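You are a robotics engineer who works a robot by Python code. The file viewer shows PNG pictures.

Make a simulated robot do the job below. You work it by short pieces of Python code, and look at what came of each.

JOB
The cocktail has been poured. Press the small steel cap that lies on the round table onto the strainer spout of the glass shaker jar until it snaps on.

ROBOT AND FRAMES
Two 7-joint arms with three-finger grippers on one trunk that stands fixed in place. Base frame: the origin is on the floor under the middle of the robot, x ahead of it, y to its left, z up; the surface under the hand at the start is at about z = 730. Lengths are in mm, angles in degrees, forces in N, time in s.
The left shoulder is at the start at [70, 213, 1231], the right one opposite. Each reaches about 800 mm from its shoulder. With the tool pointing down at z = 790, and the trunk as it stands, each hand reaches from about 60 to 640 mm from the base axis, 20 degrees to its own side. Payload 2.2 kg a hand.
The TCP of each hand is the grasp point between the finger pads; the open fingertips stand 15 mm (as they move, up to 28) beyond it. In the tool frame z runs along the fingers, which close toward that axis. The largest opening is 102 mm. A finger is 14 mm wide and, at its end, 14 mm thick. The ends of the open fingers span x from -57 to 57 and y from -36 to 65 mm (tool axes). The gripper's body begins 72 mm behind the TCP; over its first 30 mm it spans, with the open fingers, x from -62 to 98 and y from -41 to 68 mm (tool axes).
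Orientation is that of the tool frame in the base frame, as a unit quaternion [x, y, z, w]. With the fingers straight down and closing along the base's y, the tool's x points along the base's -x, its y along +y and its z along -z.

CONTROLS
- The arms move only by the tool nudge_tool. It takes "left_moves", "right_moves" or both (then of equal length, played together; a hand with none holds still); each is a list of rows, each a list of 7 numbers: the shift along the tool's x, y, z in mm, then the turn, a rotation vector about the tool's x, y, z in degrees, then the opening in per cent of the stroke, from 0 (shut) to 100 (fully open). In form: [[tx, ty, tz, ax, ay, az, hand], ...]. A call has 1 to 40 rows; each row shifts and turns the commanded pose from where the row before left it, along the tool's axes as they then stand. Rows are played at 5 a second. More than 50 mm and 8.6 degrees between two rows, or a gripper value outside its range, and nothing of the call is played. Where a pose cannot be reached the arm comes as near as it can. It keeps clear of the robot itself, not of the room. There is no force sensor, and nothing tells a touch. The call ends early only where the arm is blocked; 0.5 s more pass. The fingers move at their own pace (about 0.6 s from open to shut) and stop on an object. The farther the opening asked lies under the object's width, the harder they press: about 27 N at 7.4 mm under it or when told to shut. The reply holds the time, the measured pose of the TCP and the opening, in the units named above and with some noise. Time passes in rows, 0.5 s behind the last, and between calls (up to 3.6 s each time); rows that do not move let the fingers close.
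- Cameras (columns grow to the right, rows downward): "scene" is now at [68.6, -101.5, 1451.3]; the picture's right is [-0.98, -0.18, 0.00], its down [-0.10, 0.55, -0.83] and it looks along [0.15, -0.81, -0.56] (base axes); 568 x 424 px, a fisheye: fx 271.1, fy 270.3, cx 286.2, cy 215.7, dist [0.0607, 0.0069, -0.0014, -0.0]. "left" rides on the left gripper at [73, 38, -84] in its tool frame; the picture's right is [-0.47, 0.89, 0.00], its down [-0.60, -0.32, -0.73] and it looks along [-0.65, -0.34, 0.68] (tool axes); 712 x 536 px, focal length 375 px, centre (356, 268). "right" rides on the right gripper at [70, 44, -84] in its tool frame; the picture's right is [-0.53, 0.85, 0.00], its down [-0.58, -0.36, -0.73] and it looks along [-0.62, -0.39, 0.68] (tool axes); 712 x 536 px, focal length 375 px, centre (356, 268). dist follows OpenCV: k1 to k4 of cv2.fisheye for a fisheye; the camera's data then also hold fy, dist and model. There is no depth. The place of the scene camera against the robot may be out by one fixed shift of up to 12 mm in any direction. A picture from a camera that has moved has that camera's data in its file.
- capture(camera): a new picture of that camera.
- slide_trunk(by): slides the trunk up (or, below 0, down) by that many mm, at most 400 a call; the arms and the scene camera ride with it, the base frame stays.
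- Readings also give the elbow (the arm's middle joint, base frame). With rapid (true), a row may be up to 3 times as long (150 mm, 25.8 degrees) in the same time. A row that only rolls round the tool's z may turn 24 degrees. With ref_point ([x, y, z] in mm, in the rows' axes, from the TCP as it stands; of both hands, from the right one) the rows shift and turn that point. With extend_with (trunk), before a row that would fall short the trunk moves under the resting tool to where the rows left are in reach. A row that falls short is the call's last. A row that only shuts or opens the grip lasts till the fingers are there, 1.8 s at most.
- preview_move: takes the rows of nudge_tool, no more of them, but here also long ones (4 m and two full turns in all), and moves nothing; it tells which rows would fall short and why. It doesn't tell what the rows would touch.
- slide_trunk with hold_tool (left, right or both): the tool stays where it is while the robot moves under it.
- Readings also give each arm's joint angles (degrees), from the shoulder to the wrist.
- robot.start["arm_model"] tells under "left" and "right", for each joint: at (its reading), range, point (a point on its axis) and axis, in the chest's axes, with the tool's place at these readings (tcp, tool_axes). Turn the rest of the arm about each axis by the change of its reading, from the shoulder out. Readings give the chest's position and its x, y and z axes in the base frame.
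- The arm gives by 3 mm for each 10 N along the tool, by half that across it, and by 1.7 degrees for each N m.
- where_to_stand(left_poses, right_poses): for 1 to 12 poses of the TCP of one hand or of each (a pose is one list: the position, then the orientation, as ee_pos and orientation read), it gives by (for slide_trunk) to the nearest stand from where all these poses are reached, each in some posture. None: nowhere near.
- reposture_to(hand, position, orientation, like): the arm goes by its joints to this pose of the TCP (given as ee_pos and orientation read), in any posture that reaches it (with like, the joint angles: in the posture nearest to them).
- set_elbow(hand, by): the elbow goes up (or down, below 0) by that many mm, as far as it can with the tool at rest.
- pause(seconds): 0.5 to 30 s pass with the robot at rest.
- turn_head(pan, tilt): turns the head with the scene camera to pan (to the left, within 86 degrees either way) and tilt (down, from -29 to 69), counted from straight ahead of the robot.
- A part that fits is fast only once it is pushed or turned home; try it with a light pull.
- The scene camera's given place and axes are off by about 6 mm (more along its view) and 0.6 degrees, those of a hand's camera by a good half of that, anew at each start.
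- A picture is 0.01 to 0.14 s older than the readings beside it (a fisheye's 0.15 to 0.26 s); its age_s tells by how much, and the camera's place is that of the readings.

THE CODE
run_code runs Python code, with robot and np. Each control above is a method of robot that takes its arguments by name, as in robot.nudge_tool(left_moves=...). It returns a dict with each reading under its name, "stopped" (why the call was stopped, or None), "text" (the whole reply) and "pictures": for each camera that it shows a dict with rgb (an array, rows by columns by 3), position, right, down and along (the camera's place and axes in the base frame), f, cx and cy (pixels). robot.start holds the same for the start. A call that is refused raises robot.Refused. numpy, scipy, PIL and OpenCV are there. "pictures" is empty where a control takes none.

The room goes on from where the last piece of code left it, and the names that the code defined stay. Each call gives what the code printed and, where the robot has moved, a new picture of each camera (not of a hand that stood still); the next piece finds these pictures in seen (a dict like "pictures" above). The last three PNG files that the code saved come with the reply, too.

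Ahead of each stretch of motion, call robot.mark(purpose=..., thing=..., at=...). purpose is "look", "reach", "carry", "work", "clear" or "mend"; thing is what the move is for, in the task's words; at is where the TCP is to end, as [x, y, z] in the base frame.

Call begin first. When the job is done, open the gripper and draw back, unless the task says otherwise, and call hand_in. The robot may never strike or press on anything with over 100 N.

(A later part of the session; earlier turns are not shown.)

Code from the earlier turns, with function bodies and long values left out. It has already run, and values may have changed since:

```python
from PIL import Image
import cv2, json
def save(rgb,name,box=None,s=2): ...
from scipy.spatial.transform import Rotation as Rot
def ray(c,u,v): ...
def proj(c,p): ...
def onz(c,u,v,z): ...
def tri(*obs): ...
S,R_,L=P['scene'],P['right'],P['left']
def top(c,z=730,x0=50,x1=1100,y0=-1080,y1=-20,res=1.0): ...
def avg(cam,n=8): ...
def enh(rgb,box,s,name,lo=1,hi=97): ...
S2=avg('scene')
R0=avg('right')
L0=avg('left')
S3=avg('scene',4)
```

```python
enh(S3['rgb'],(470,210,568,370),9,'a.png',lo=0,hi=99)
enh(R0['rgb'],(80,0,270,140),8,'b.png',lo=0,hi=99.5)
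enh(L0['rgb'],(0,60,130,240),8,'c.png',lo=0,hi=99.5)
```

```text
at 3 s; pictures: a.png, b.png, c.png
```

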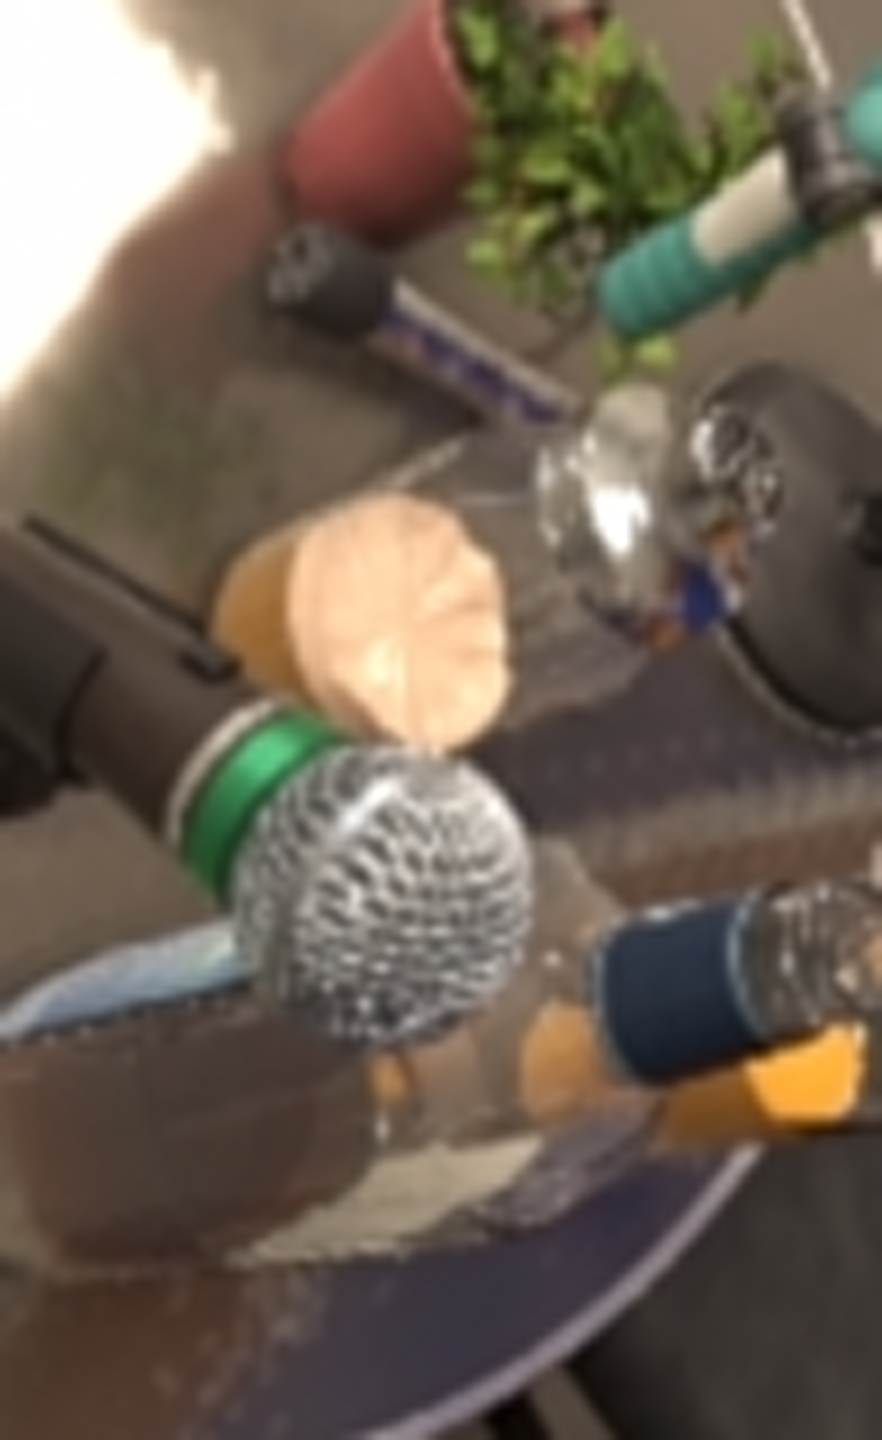

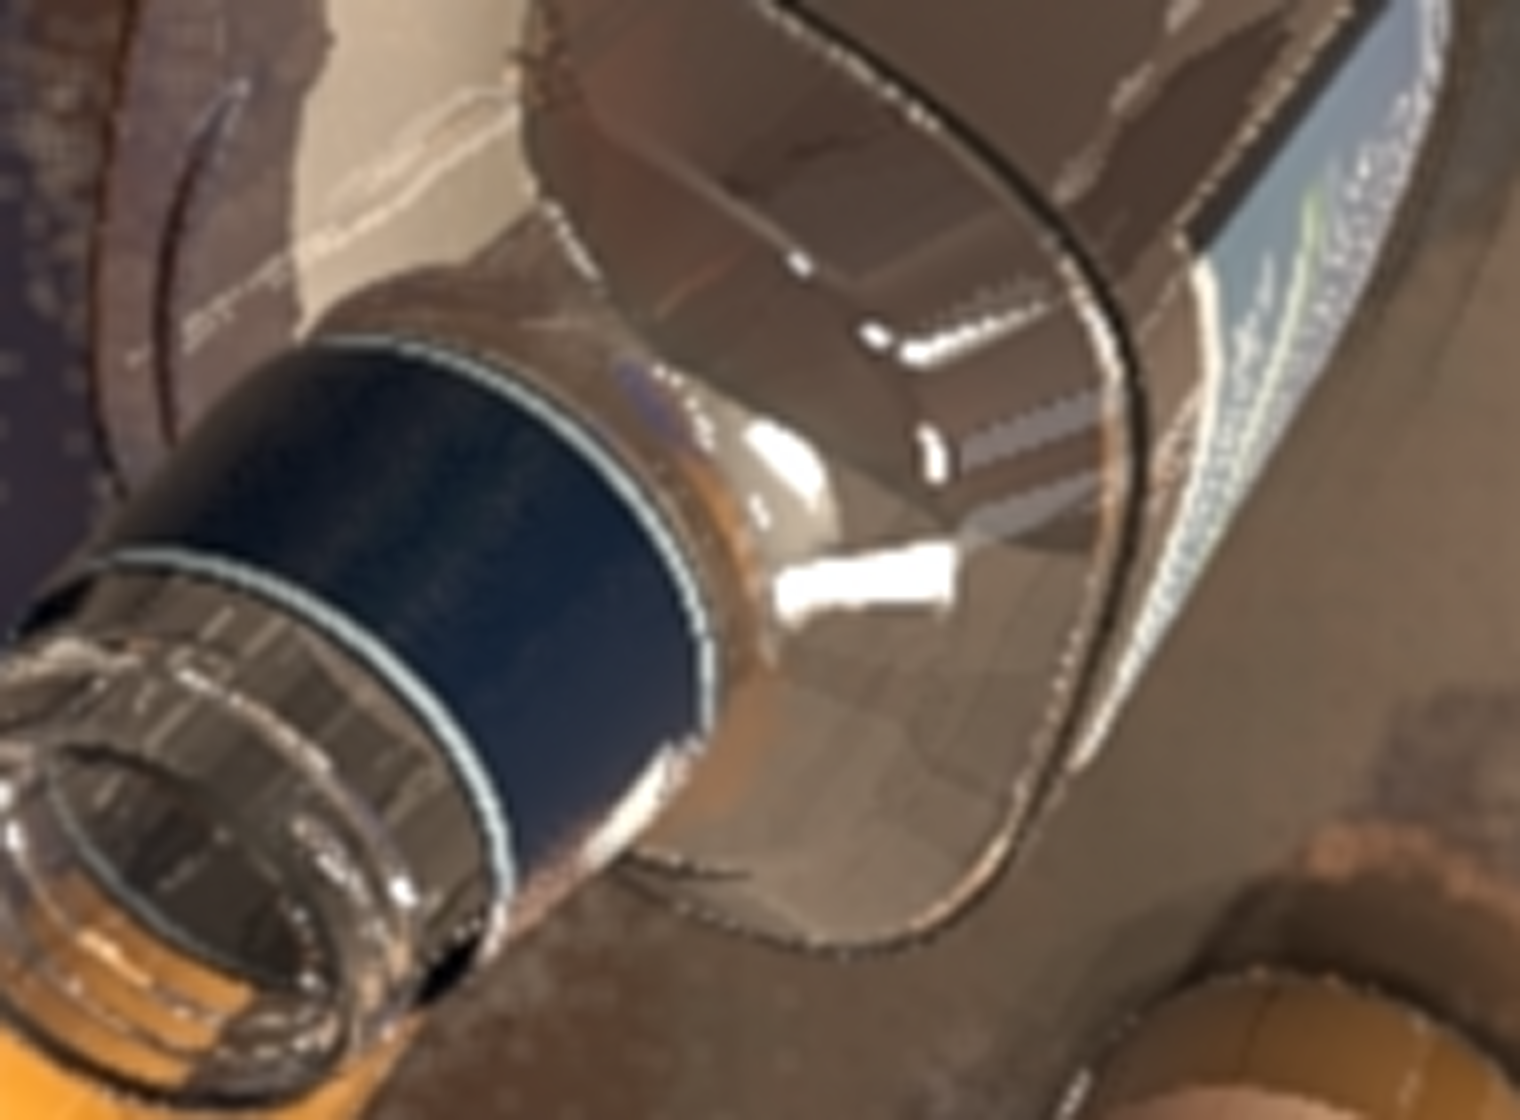

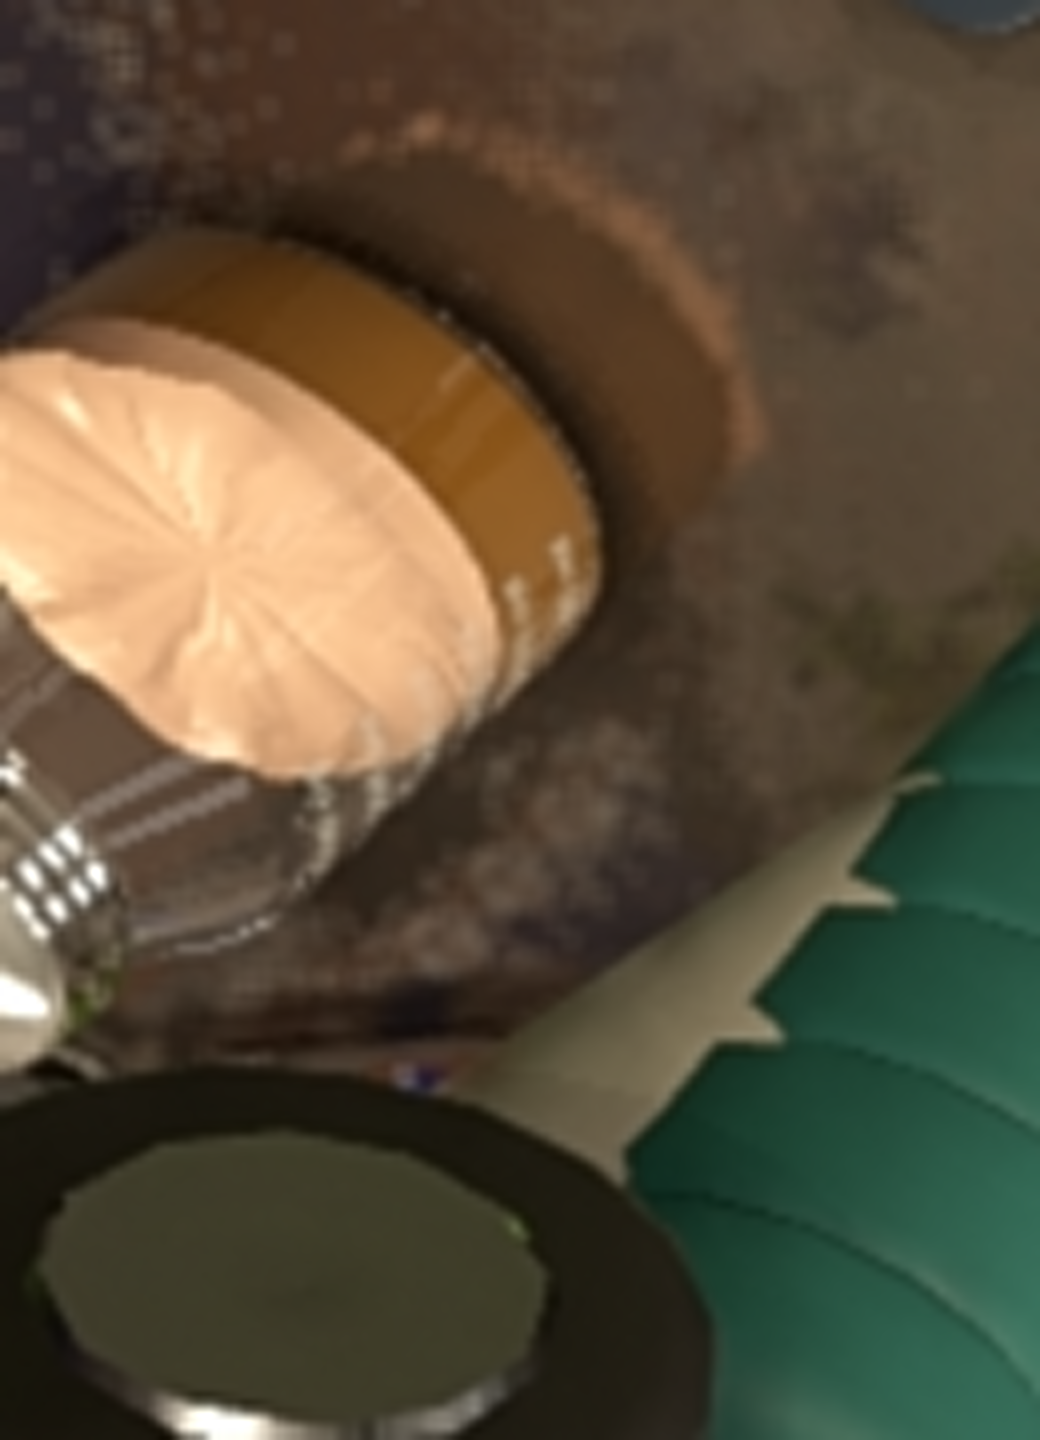

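```python
state={'left':(np.array(robot.start['left_ee_pos'],float),Rot.from_quat(robot.start['left_orientation'])),
       'right':(np.array(robot.start['right_ee_pos'],float),Rot.from_quat(robot.start['right_orientation']))}
from scipy.spatial.transform import Slerp
def rows_from(p0,R0_,poses):
    rows=[];p,Rr=p0,R0_
    for q,Q,g in poses:
        t=Rr.inv().apply(q-p);a=np.degrees((Rr.inv()*Q).as_rotvec())
        rows.append([*map(float,t),*map(float,a),float(g)]);p,Rr=q,Q
    return rows
def line(p0,Ra,p1,Rb,g0,g1,n,ease=True):
    sl=Slerp([0,1],Rot.concatenate([Ra,Rb]));out=[]
    for i in range(1,n+1):
        s=i/n
        if ease: s=0.5*s+0.5*(0.5-0.5*np.cos(np.pi*s))
        out.append((p0+(np.array(p1)-p0)*s,sl(min(s,1.0)),g0+(g1-g0)*s))
    return out
p,Rl=state['left']
for ang in (25,-25):
    Q=Rot.from_rotvec(np.radians(ang)*L0['right'])*Rl
    print(ang,Q.apply([-0.65,-0.34,0.68]),p+Q.apply([73,38,-84]))
    rows=rows_from(p,Rl,line(p,Rl,p,Q,100,100,4))
    print(robot.preview_move(left_moves=rows)['text'])
```

```text
25 [ 0.33455715 -0.17473549 -0.92630396] [ 404.57661248  -51.2525948  1362.01067129]
left hand would fall short: row 3, 4 (row 3: joint 6 at its end (1 is at the shoulder); short by 0.0 mm and 3.0 degrees; the last pose is in reach with the trunk moved by 100.0 mm; with extend_with the robot looks for a place from which the rows are in reach)
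-25 [ 0.84365119 -0.44153167 -0.30627185] [ 341.68750983  -18.29726879 1292.4486846 ]
every row is in reach
at 3 s; pictures: scene
```

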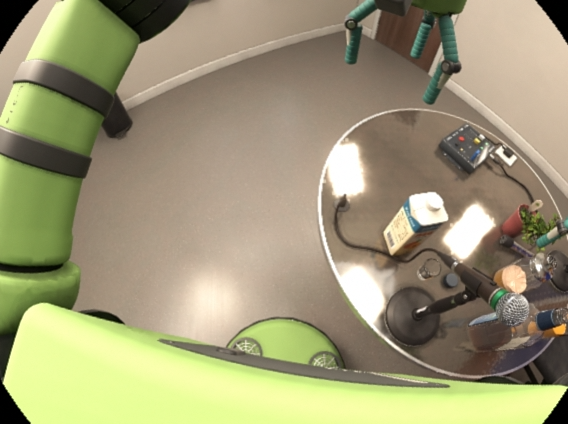

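```python
def camat(c0,pose0,pose1):
    (p0,A),(p1,B)=pose0,pose1
    D=B*A.inv();c={k:v for k,v in c0.items() if k!='rgb'}
    c['position']=p1+D.apply(np.array(c0['position'])-p0)
    for k in ['right','down','along']: c[k]=D.apply(np.array(c0[k]))
    return c
for roll,tilt,dz in [(45,12,-40),(45,18,-60),(35,18,-60)]:
    Q=Rot.from_rotvec([0,0,-np.radians(roll)])*Rot.from_rotvec(np.radians(tilt)*L0['right'])*Rl
    q=p+[0,0,dz]
    c=camat(L0,(p,Rl),(q,Q))
    print(roll,tilt,c['position'].round(),proj(c,np.array([[330,-130,730],[260,-170,730],[230,-400,730],[235,-625,730],[378,-611,920],[430,-750,730]])).round().tolist())
    rows=rows_from(p,Rl,line(p,Rl,q,Q,100,100,7))
    print(robot.preview_move(left_moves=rows)['text'])
```

```text
45 12 [ 421.   -9. 1309.] [[268.0, 83.0], [214.0, 97.0], [185.0, 227.0], [182.0, 319.0], [227.0, 408.0], [265.0, 375.0]]
every row is in reach
45 18 [ 424.  -19. 1295.] [[269.0, 124.0], [216.0, 136.0], [181.0, 265.0], [174.0, 361.0], [217.0, 458.0], [260.0, 421.0]]
every row is in reach
35 18 [ 416.  -22. 1295.] [[266.0, 107.0], [208.0, 110.0], [149.0, 235.0], [126.0, 333.0], [157.0, 440.0], [207.0, 406.0]]
every row is in reach
at 3 s; pictures: scene
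```

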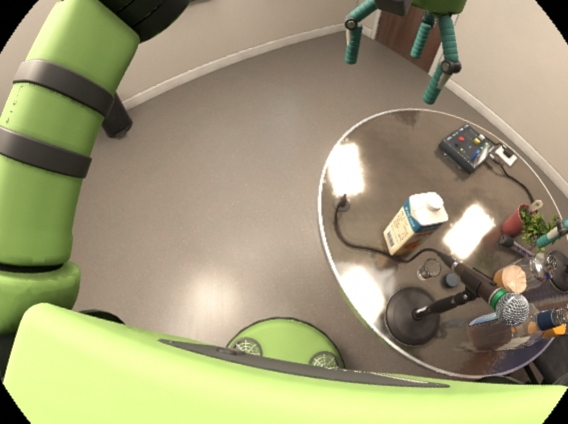

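```python
def play(hand,poses,**kw):
    p0,A=state[hand]
    rows=rows_from(p0,A,poses)
    r=robot.nudge_tool(**{hand+'_moves':rows},**kw)
    state[hand]=(np.array(poses[-1][0],float),poses[-1][1])
    print('stopped',r['stopped'],'t',r['t'],r[hand+'_ee_pos'],r[hand+'_orientation'],'gap',r[hand+'_finger_gap'],r[hand+'_joint angles'],'elbow',r[hand+'_elbow'],'chest',r['chest position'])
    print('cmd',state[hand][0].round(1),'err',(np.array(r[hand+'_ee_pos'])-state[hand][0]).round(1),np.degrees((Rot.from_quat(r[hand+'_orientation'])*state[hand][1].inv()).as_rotvec()).round(2))
    return r
Q=Rot.from_rotvec([0,0,-np.radians(45)])*Rot.from_rotvec(np.radians(12)*L0['right'])*Rl
q=p+[0,0,-40]
robot.mark(purpose="look",thing="small steel cap on the round table",at=q.tolist())
r=play('left',line(p,Rl,q,Q,100,100,8))
L1=avg('left',4)
save(L1['rgb'],'a.png',(100,0,560,450),3)
```

```text
stopped None t 5.1 [439.0, -68.6, 1211.6] [0.38, 0.919, 0.08, -0.068] gap 99.9 [117.1, -9.5, -91.4, 57.8, -64.7, 111.0, -155.9] elbow [332.1, 133.5, 1363.9] chest [-0.2, -0.4, 1231.2]
cmd [ 439.3  -69.2 1211.1] err [-0.3  0.6  0.5] [0.02 0.11 0.08]
at 5 s; pictures: scene, left, a.png
```

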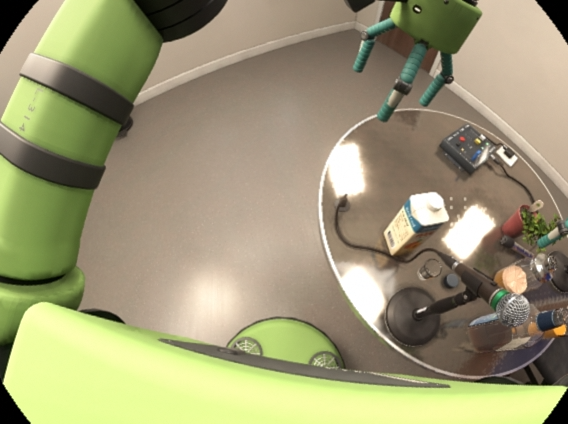

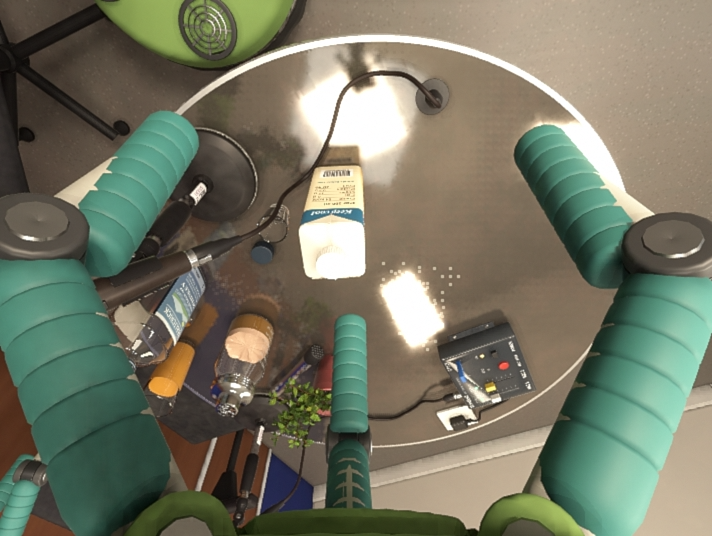

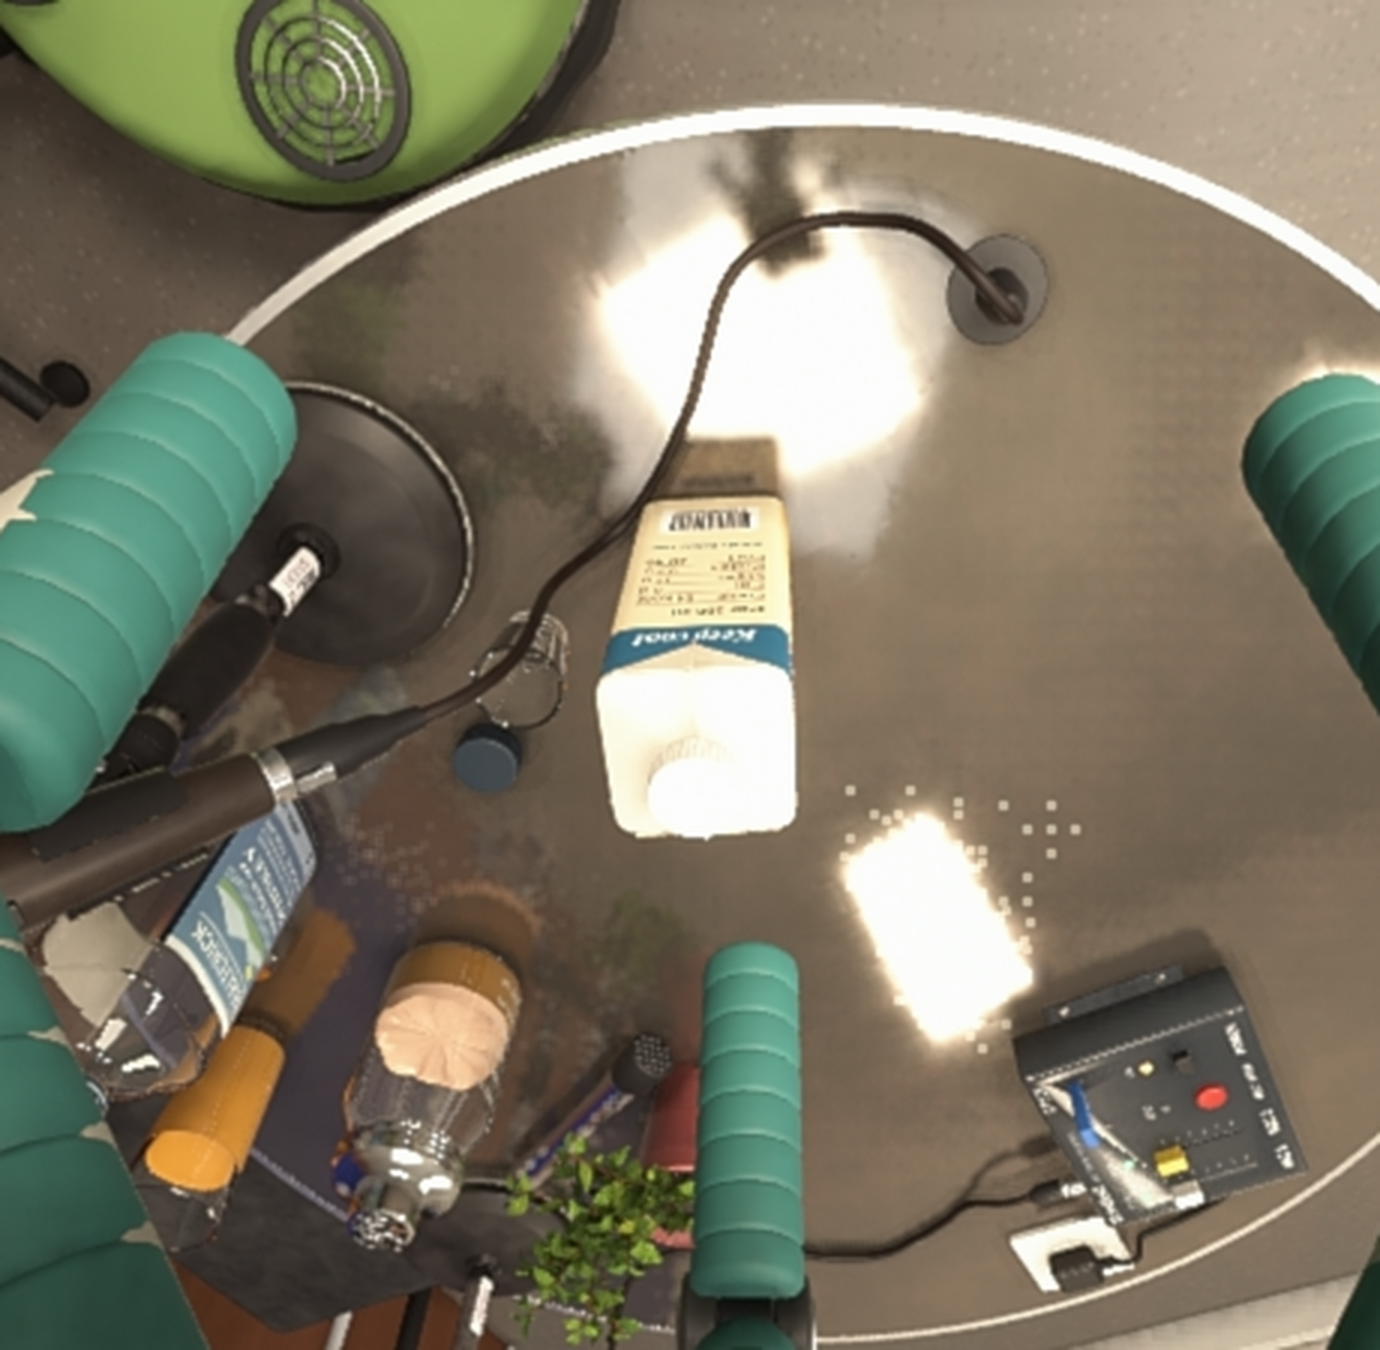

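```python
enh(L1['rgb'],(130,280,340,450),7,'a.png',lo=0,hi=99.5)
enh(L1['rgb'],(225,190,315,280),12,'b.png',lo=0,hi=99.5)
Image.fromarray(top(L1,x0=80,x1=800,y0=-1000,y1=-100,res=0.65)).save('c.png')
```

```text
at 5 s; pictures: a.png, b.png, c.png
```

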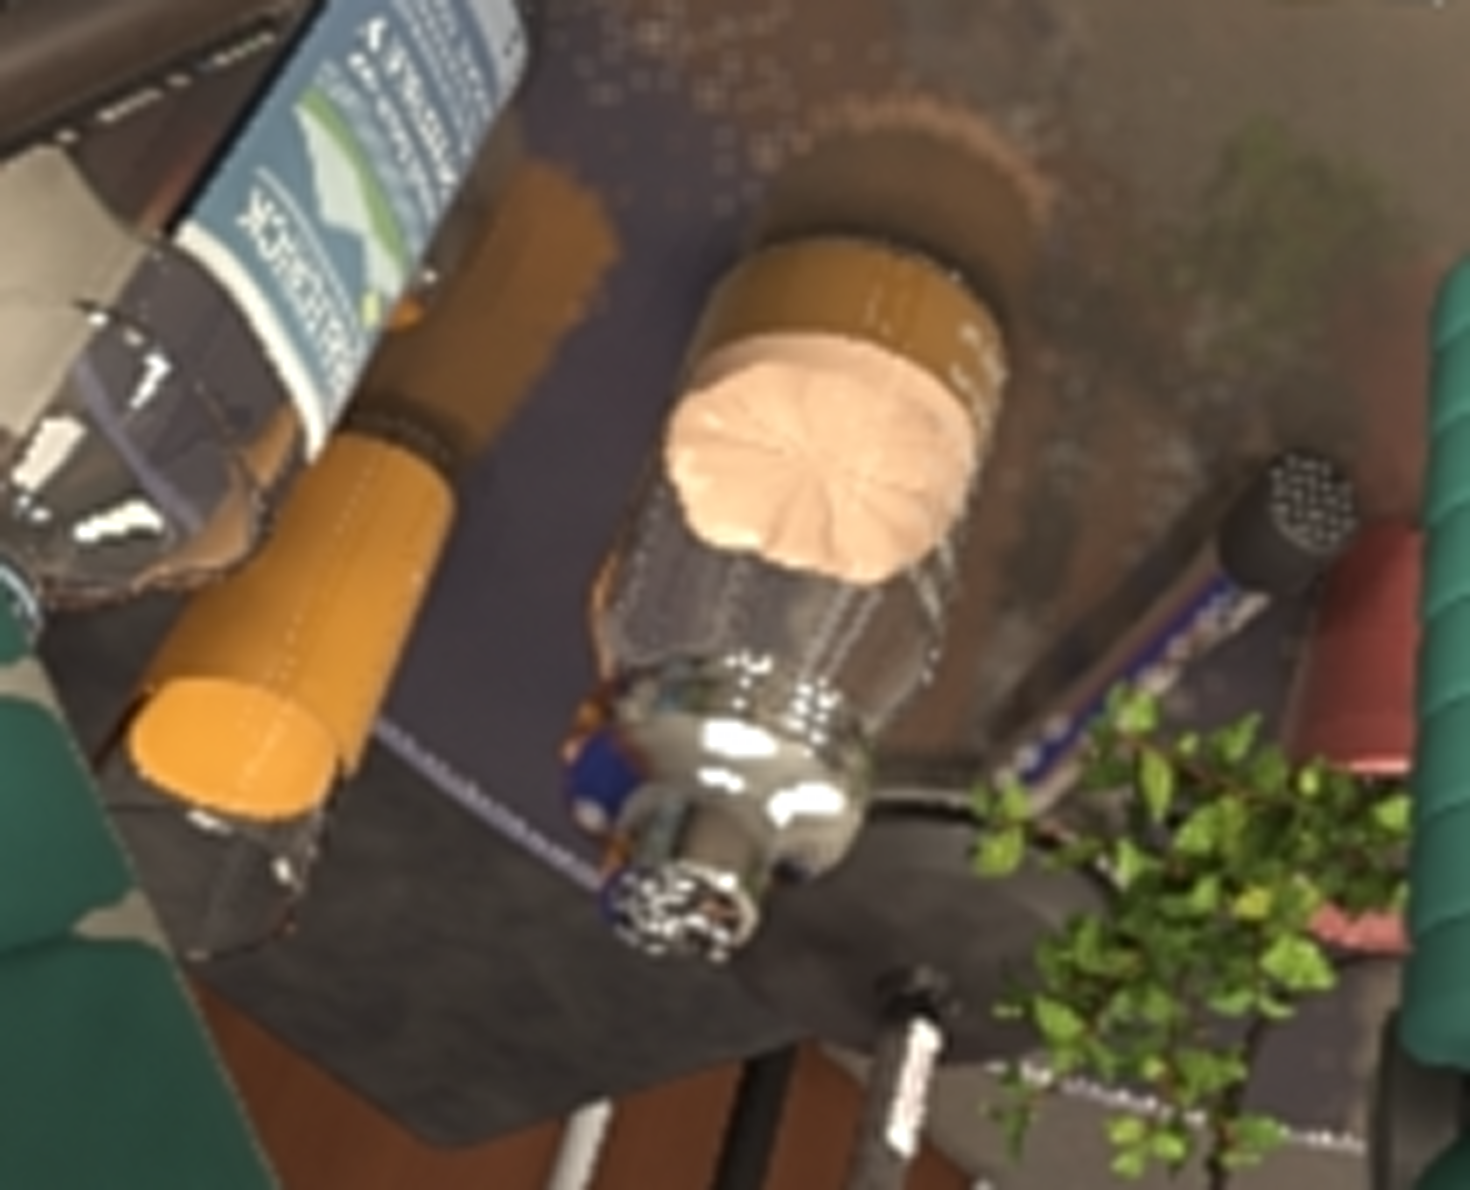

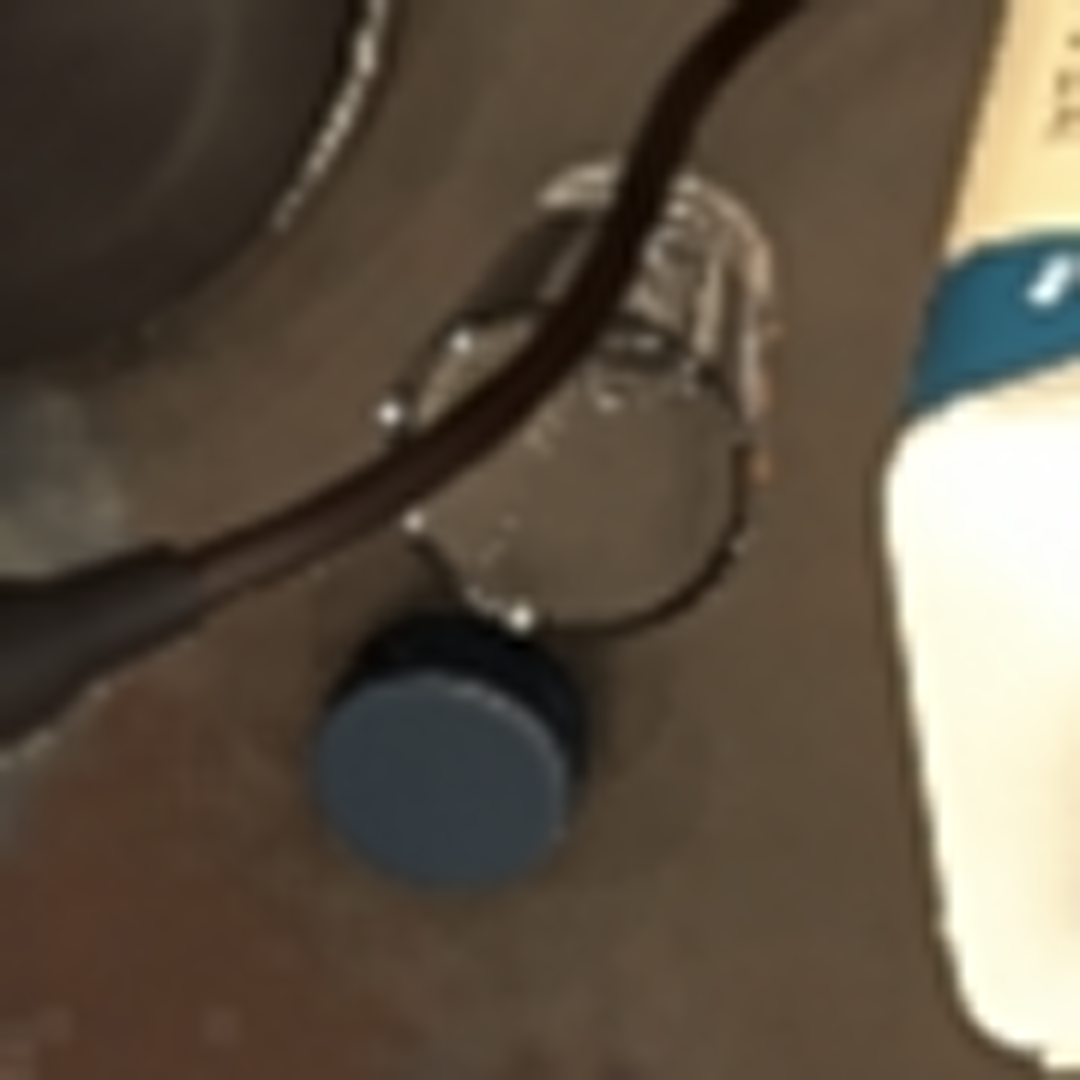

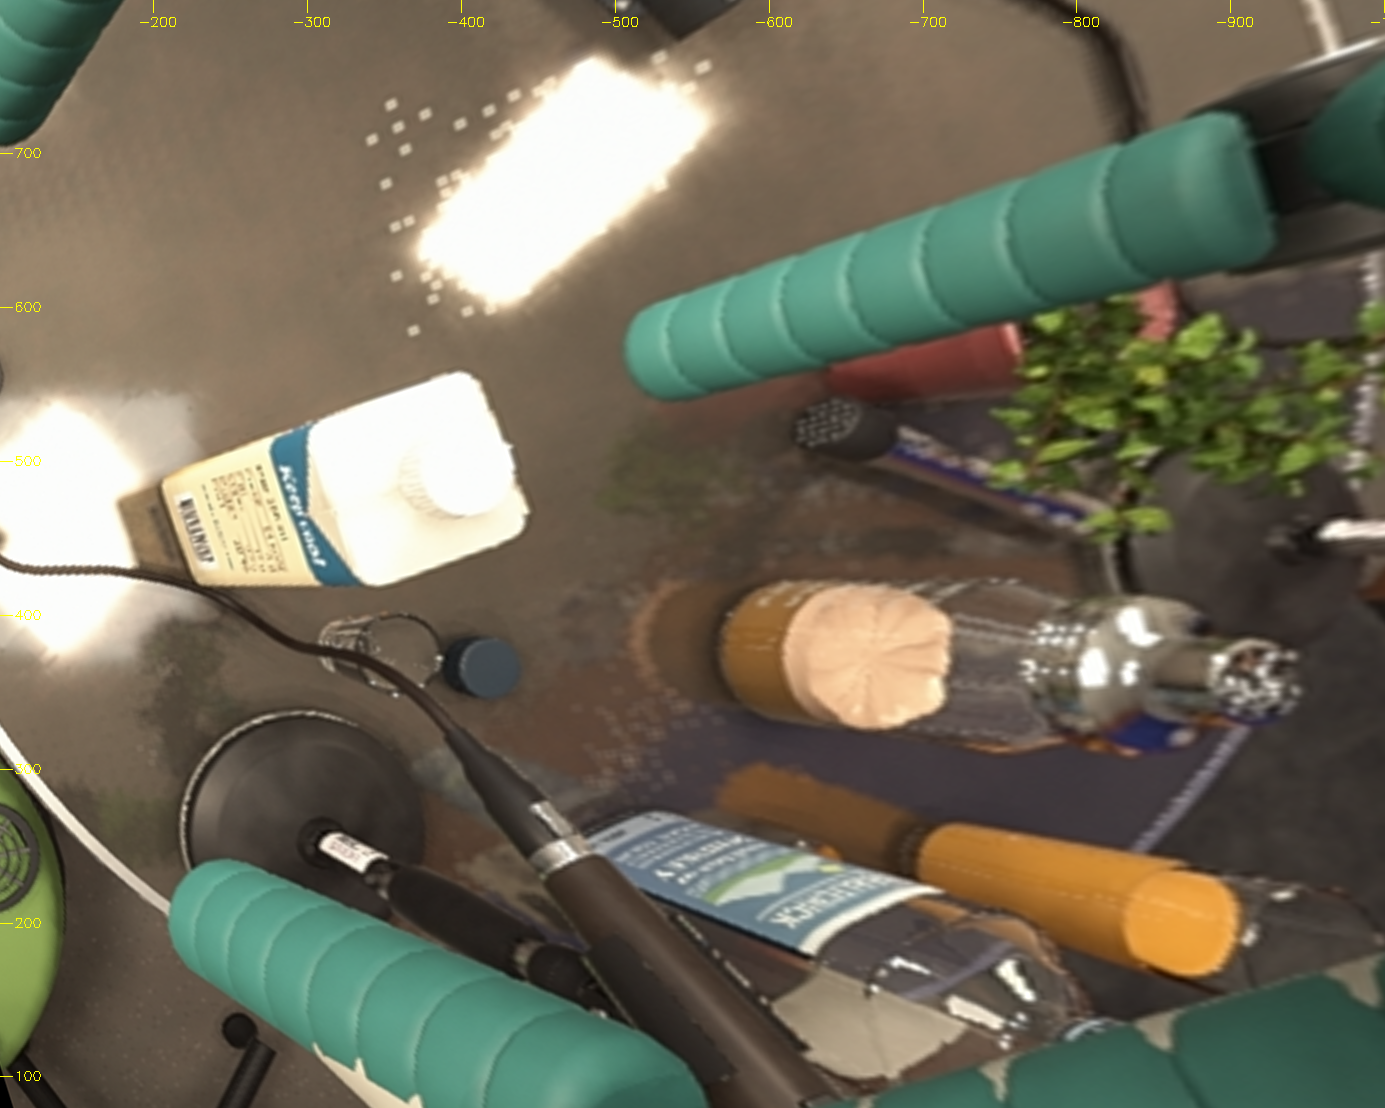

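```python
print('R',onz(R0,80+730/8,480/8,745),'S3',onz(S3,470+390/9,210+1085/9,745),'S2',onz(S2,300+920/10,140+940/10,745),'L1',onz(L1,130+410/7,280+300/7,740))
def overlay(c,polys,name,box,s,pts=None,lo=0,hi=100):
    a=np.asarray(c['rgb'],float)[box[1]:box[3],box[0]:box[2]]
    l,h=np.percentile(a,lo),np.percentile(a,hi);a=np.clip((a-l)/(h-l),0,1)*255
    im=np.clip(cv2.resize(a.astype(np.float32),None,fx=s,fy=s,interpolation=cv2.INTER_CUBIC),0,255).astype(np.uint8).copy()
    cols=[(255,0,0),(0,255,255),(255,255,0),(255,0,255),(0,255,0),(80,120,255)]
    for i,pl in enumerate(polys):
        uv=(proj(c,np.array(pl))-np.array(box[:2])+0.5)*s-0.5
        cv2.polylines(im,[(uv*8).round().astype(np.int32)],False,cols[i%6],1,cv2.LINE_AA,3)
    if name: Image.fromarray(im).save(name)
    return im
def circ(cen,r,n=60):
    t=np.linspace(0,2*np.pi,n);return np.array(cen,float)+r*np.stack([np.cos(t),np.sin(t),0*t],-1)
pR,RR=state['right']
def toolpolys(p,Q):
    T=lambda P:p+Q.apply(P)
    return [T(circ([0,0,-72],45)),T(circ([0,0,-140],50)),T(np.array([[0,0,15],[0,0,-260.]])),T(np.array([[0,0,-72],[100,0,-72.]])),T(np.array([[0,0,-72],[0,100,-72.]])),T(circ([0,0,0],58))]
overlay(S,toolpolys(pR,RR),'a.png',(100,90,260,320),5)
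overlay(S2,toolpolys(pR,RR),'b.png',(300,0,460,200),6)
overlay(S2,toolpolys(np.array(robot.start['left_ee_pos']),RR),'c.png',(0,0,180,200),6)
```

```text
R [ 242.4197924  -601.16733631  745.        ] S3 [ 217.87088793 -620.32067817  745.        ] S2 [ 230.64568494 -611.59171325  745.        ] L1 [ 250.90829305 -622.65290865  740.        ]
at 5 s; pictures: a.png, b.png, c.png
```

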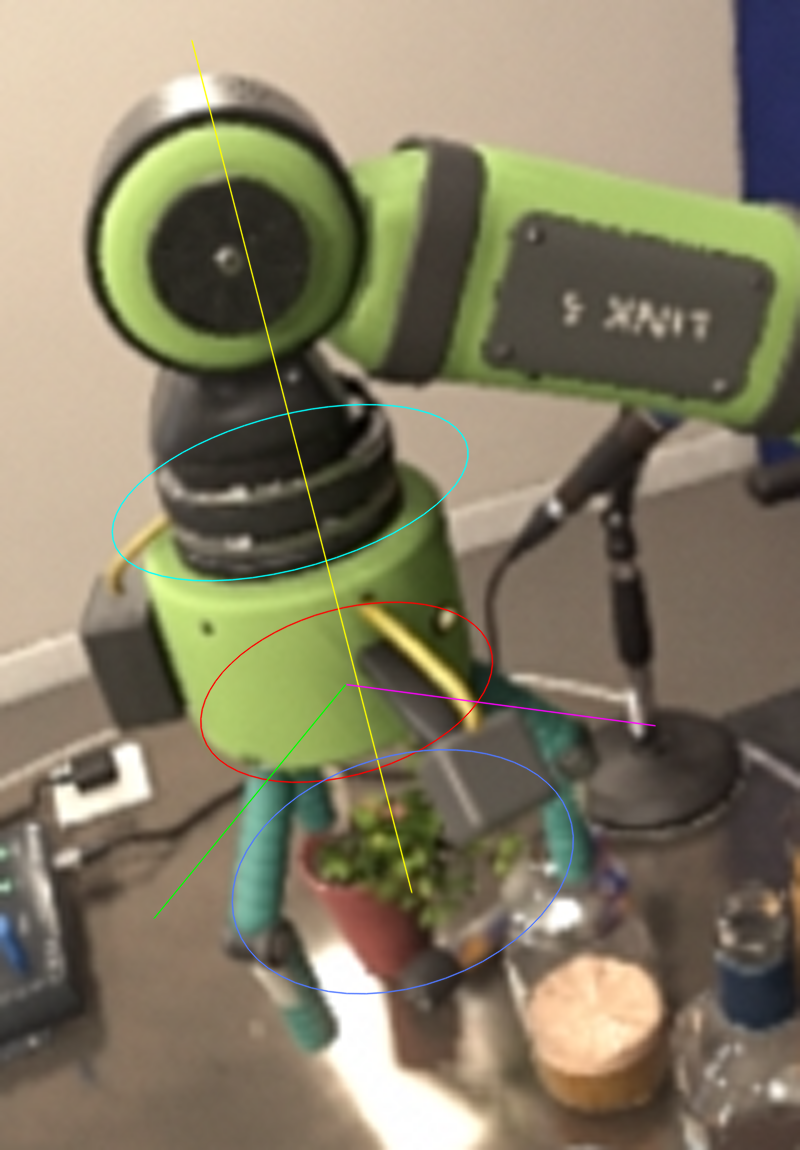

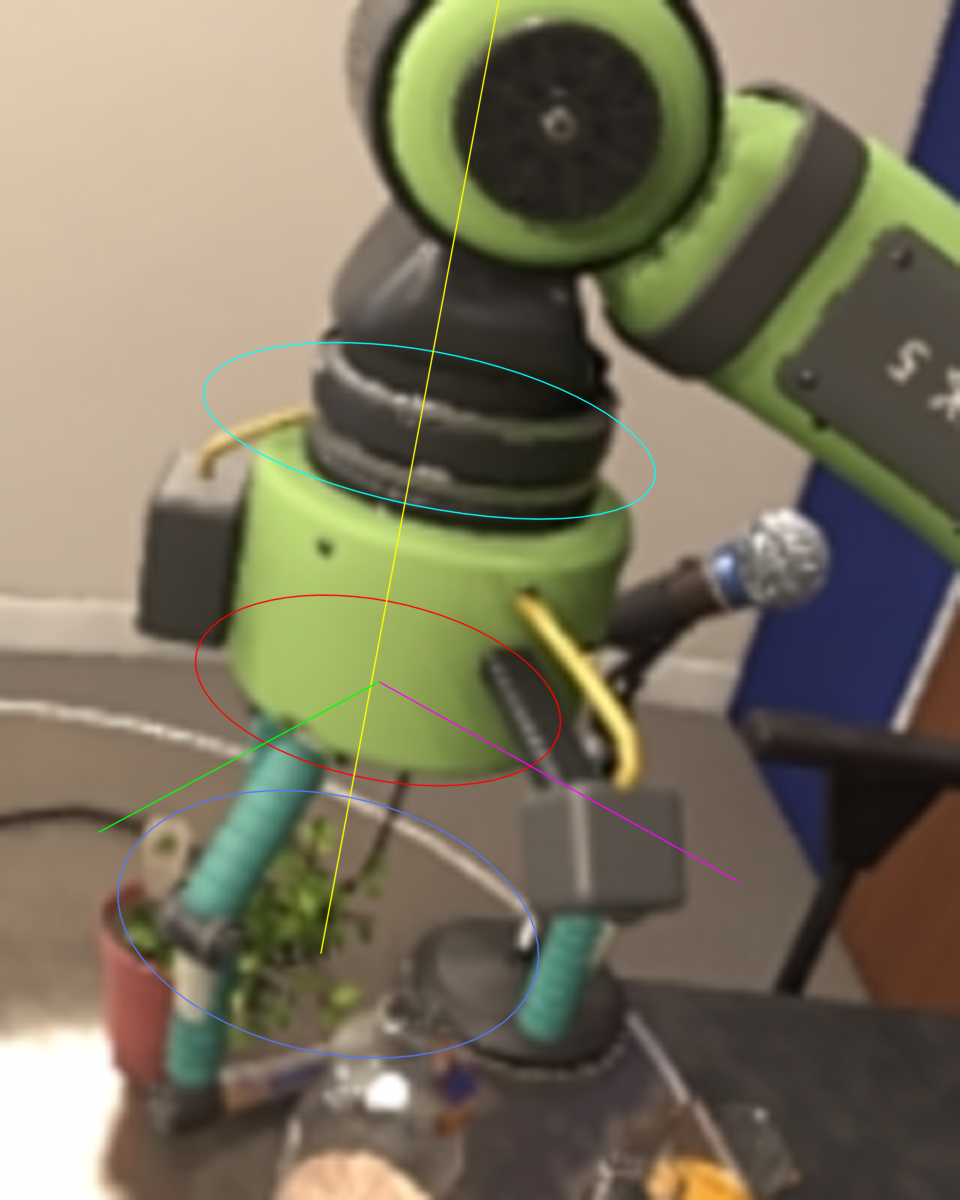

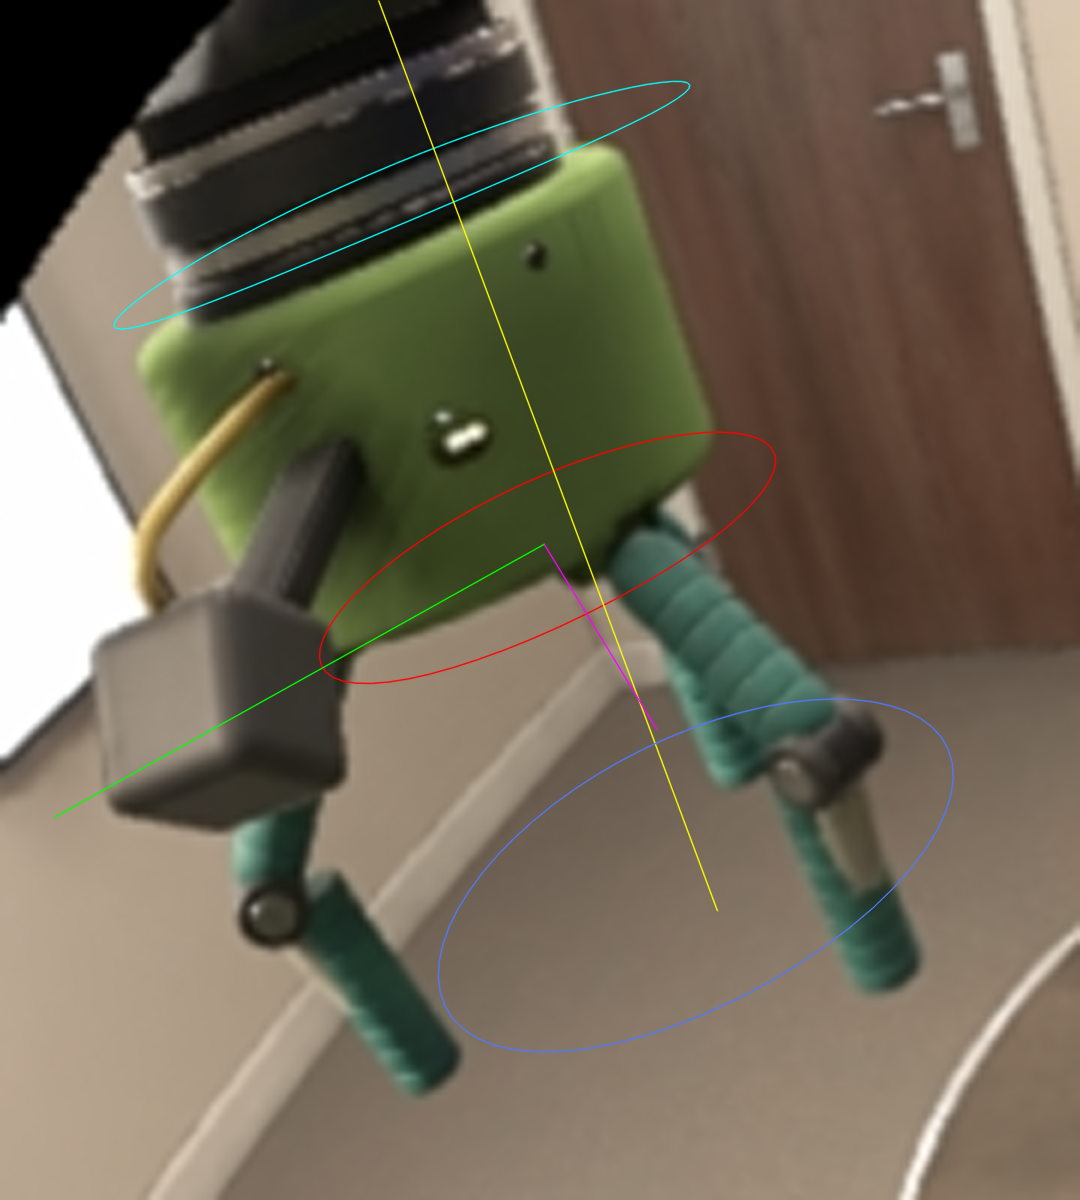

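```python
AM=robot.start['arm_model']['right']
def fk(q,chest=(-0.6,0,1231.2)):
    Rm=np.eye(3);t=np.zeros(3);pts=[];axs=[]
    for i in range(7):
        P_=np.array(AM['point'][i]);a=np.array(AM['axis'][i]);a=a/np.linalg.norm(a)
        pts.append(Rm@P_+t);axs.append(Rm@a)
        Ri=Rot.from_rotvec(a*np.radians(q[i]-AM['at'][i])).as_matrix()
        t=Rm@(P_-Ri@P_)+t;Rm=Rm@Ri
    c=np.array(chest)
    return Rm@np.array(AM['tcp'])+t+c,Rm@np.array(AM['tool_axes']).T,np.array(pts)+c,np.array(axs)
print(fk(AM['at'])[0],fk(AM['at'])[2])
Rd=Rot.from_quat([0,1,0,0])
def yaw(a): return Rot.from_rotvec([0,0,np.radians(a)])*Rd
q=np.array([205,-622,1070.]);Q=yaw(25)
poses=line(pR,RR,q,Q,100,100,9)
print(robot.preview_move(right_moves=rows_from(pR,RR,poses))['text'])
c=camat(R0,(pR,RR),(q,Q))
print(c['position'],proj(c,np.array([[232,-613,745],[230,-523,992],[240,-714,880],[380,-615,920],[380,-615,730]])).round())
```

```text
[ 295.3 -371.6 1151.5] [[  69.4 -146.2 1231.2]
 [  69.4 -213.3 1231.2]
 [  66.1 -303.7 1233.2]
 [  83.4 -515.2 1251.8]
 [ 161.2 -484.9 1294.3]
 [ 295.3 -371.6 1365. ]
 [ 295.3 -371.6 1310. ]]
right hand would fall short: row 4, 5, 6, 7, 8, 9 (row 4: joint 7 at its end (1 is at the shoulder); short by 17.0 mm and 1.0 degrees; another posture of the arm reaches the last pose; with extend_with the robot looks for a place from which the rows are in reach)
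[ 124.33443927 -612.280056   1153.2       ] [[370.  31.]
 [571. 154.]
 [240. 117.]
 [389. 271.]
 [380. 160.]]
at 5 s; pictures: scene
```

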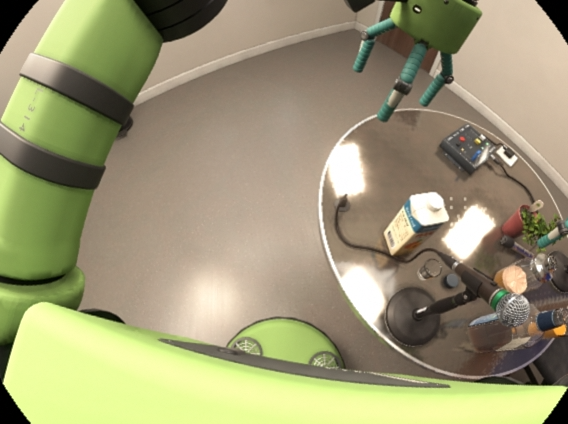

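```python
def rrect(cen,a,b,r,ang,z,n=8):
    pts=[]
    for k,(sx,sy) in enumerate([(1,1),(-1,1),(-1,-1),(1,-1)]):
        for t in np.linspace(k*np.pi/2,(k+1)*np.pi/2,n):
            pts.append([sx*(a-r)+r*np.cos(t),sy*(b-r)+r*np.sin(t)])
    pts.append(pts[0]);pts=np.array(pts);c_,s_=np.cos(np.radians(ang)),np.sin(np.radians(ang))
    pts=pts@np.array([[c_,s_],[-s_,c_]])+cen
    return np.c_[pts,np.full(len(pts),z)]
B=dict(c=np.array([226,-520.]),a=35,b=50,r=20,ang=22)
def bpolys(): return [rrect(B['c'],B['a'],B['b'],B['r'],B['ang'],z) for z in (730,905)]+[circ([*B['c'],992],17),circ([238,-712,880],33),circ([238,-712,732],29),circ([232,-613,750],20)]
overlay(R0,bpolys(),'a.png',(0,0,300,220),5)
overlay(L1,bpolys(),'b.png',(90,230,270,430),6)
overlay(S2,bpolys(),'c.png',(345,170,445,290),10)
```

```text
at 5 s; pictures: a.png, b.png, c.png
```

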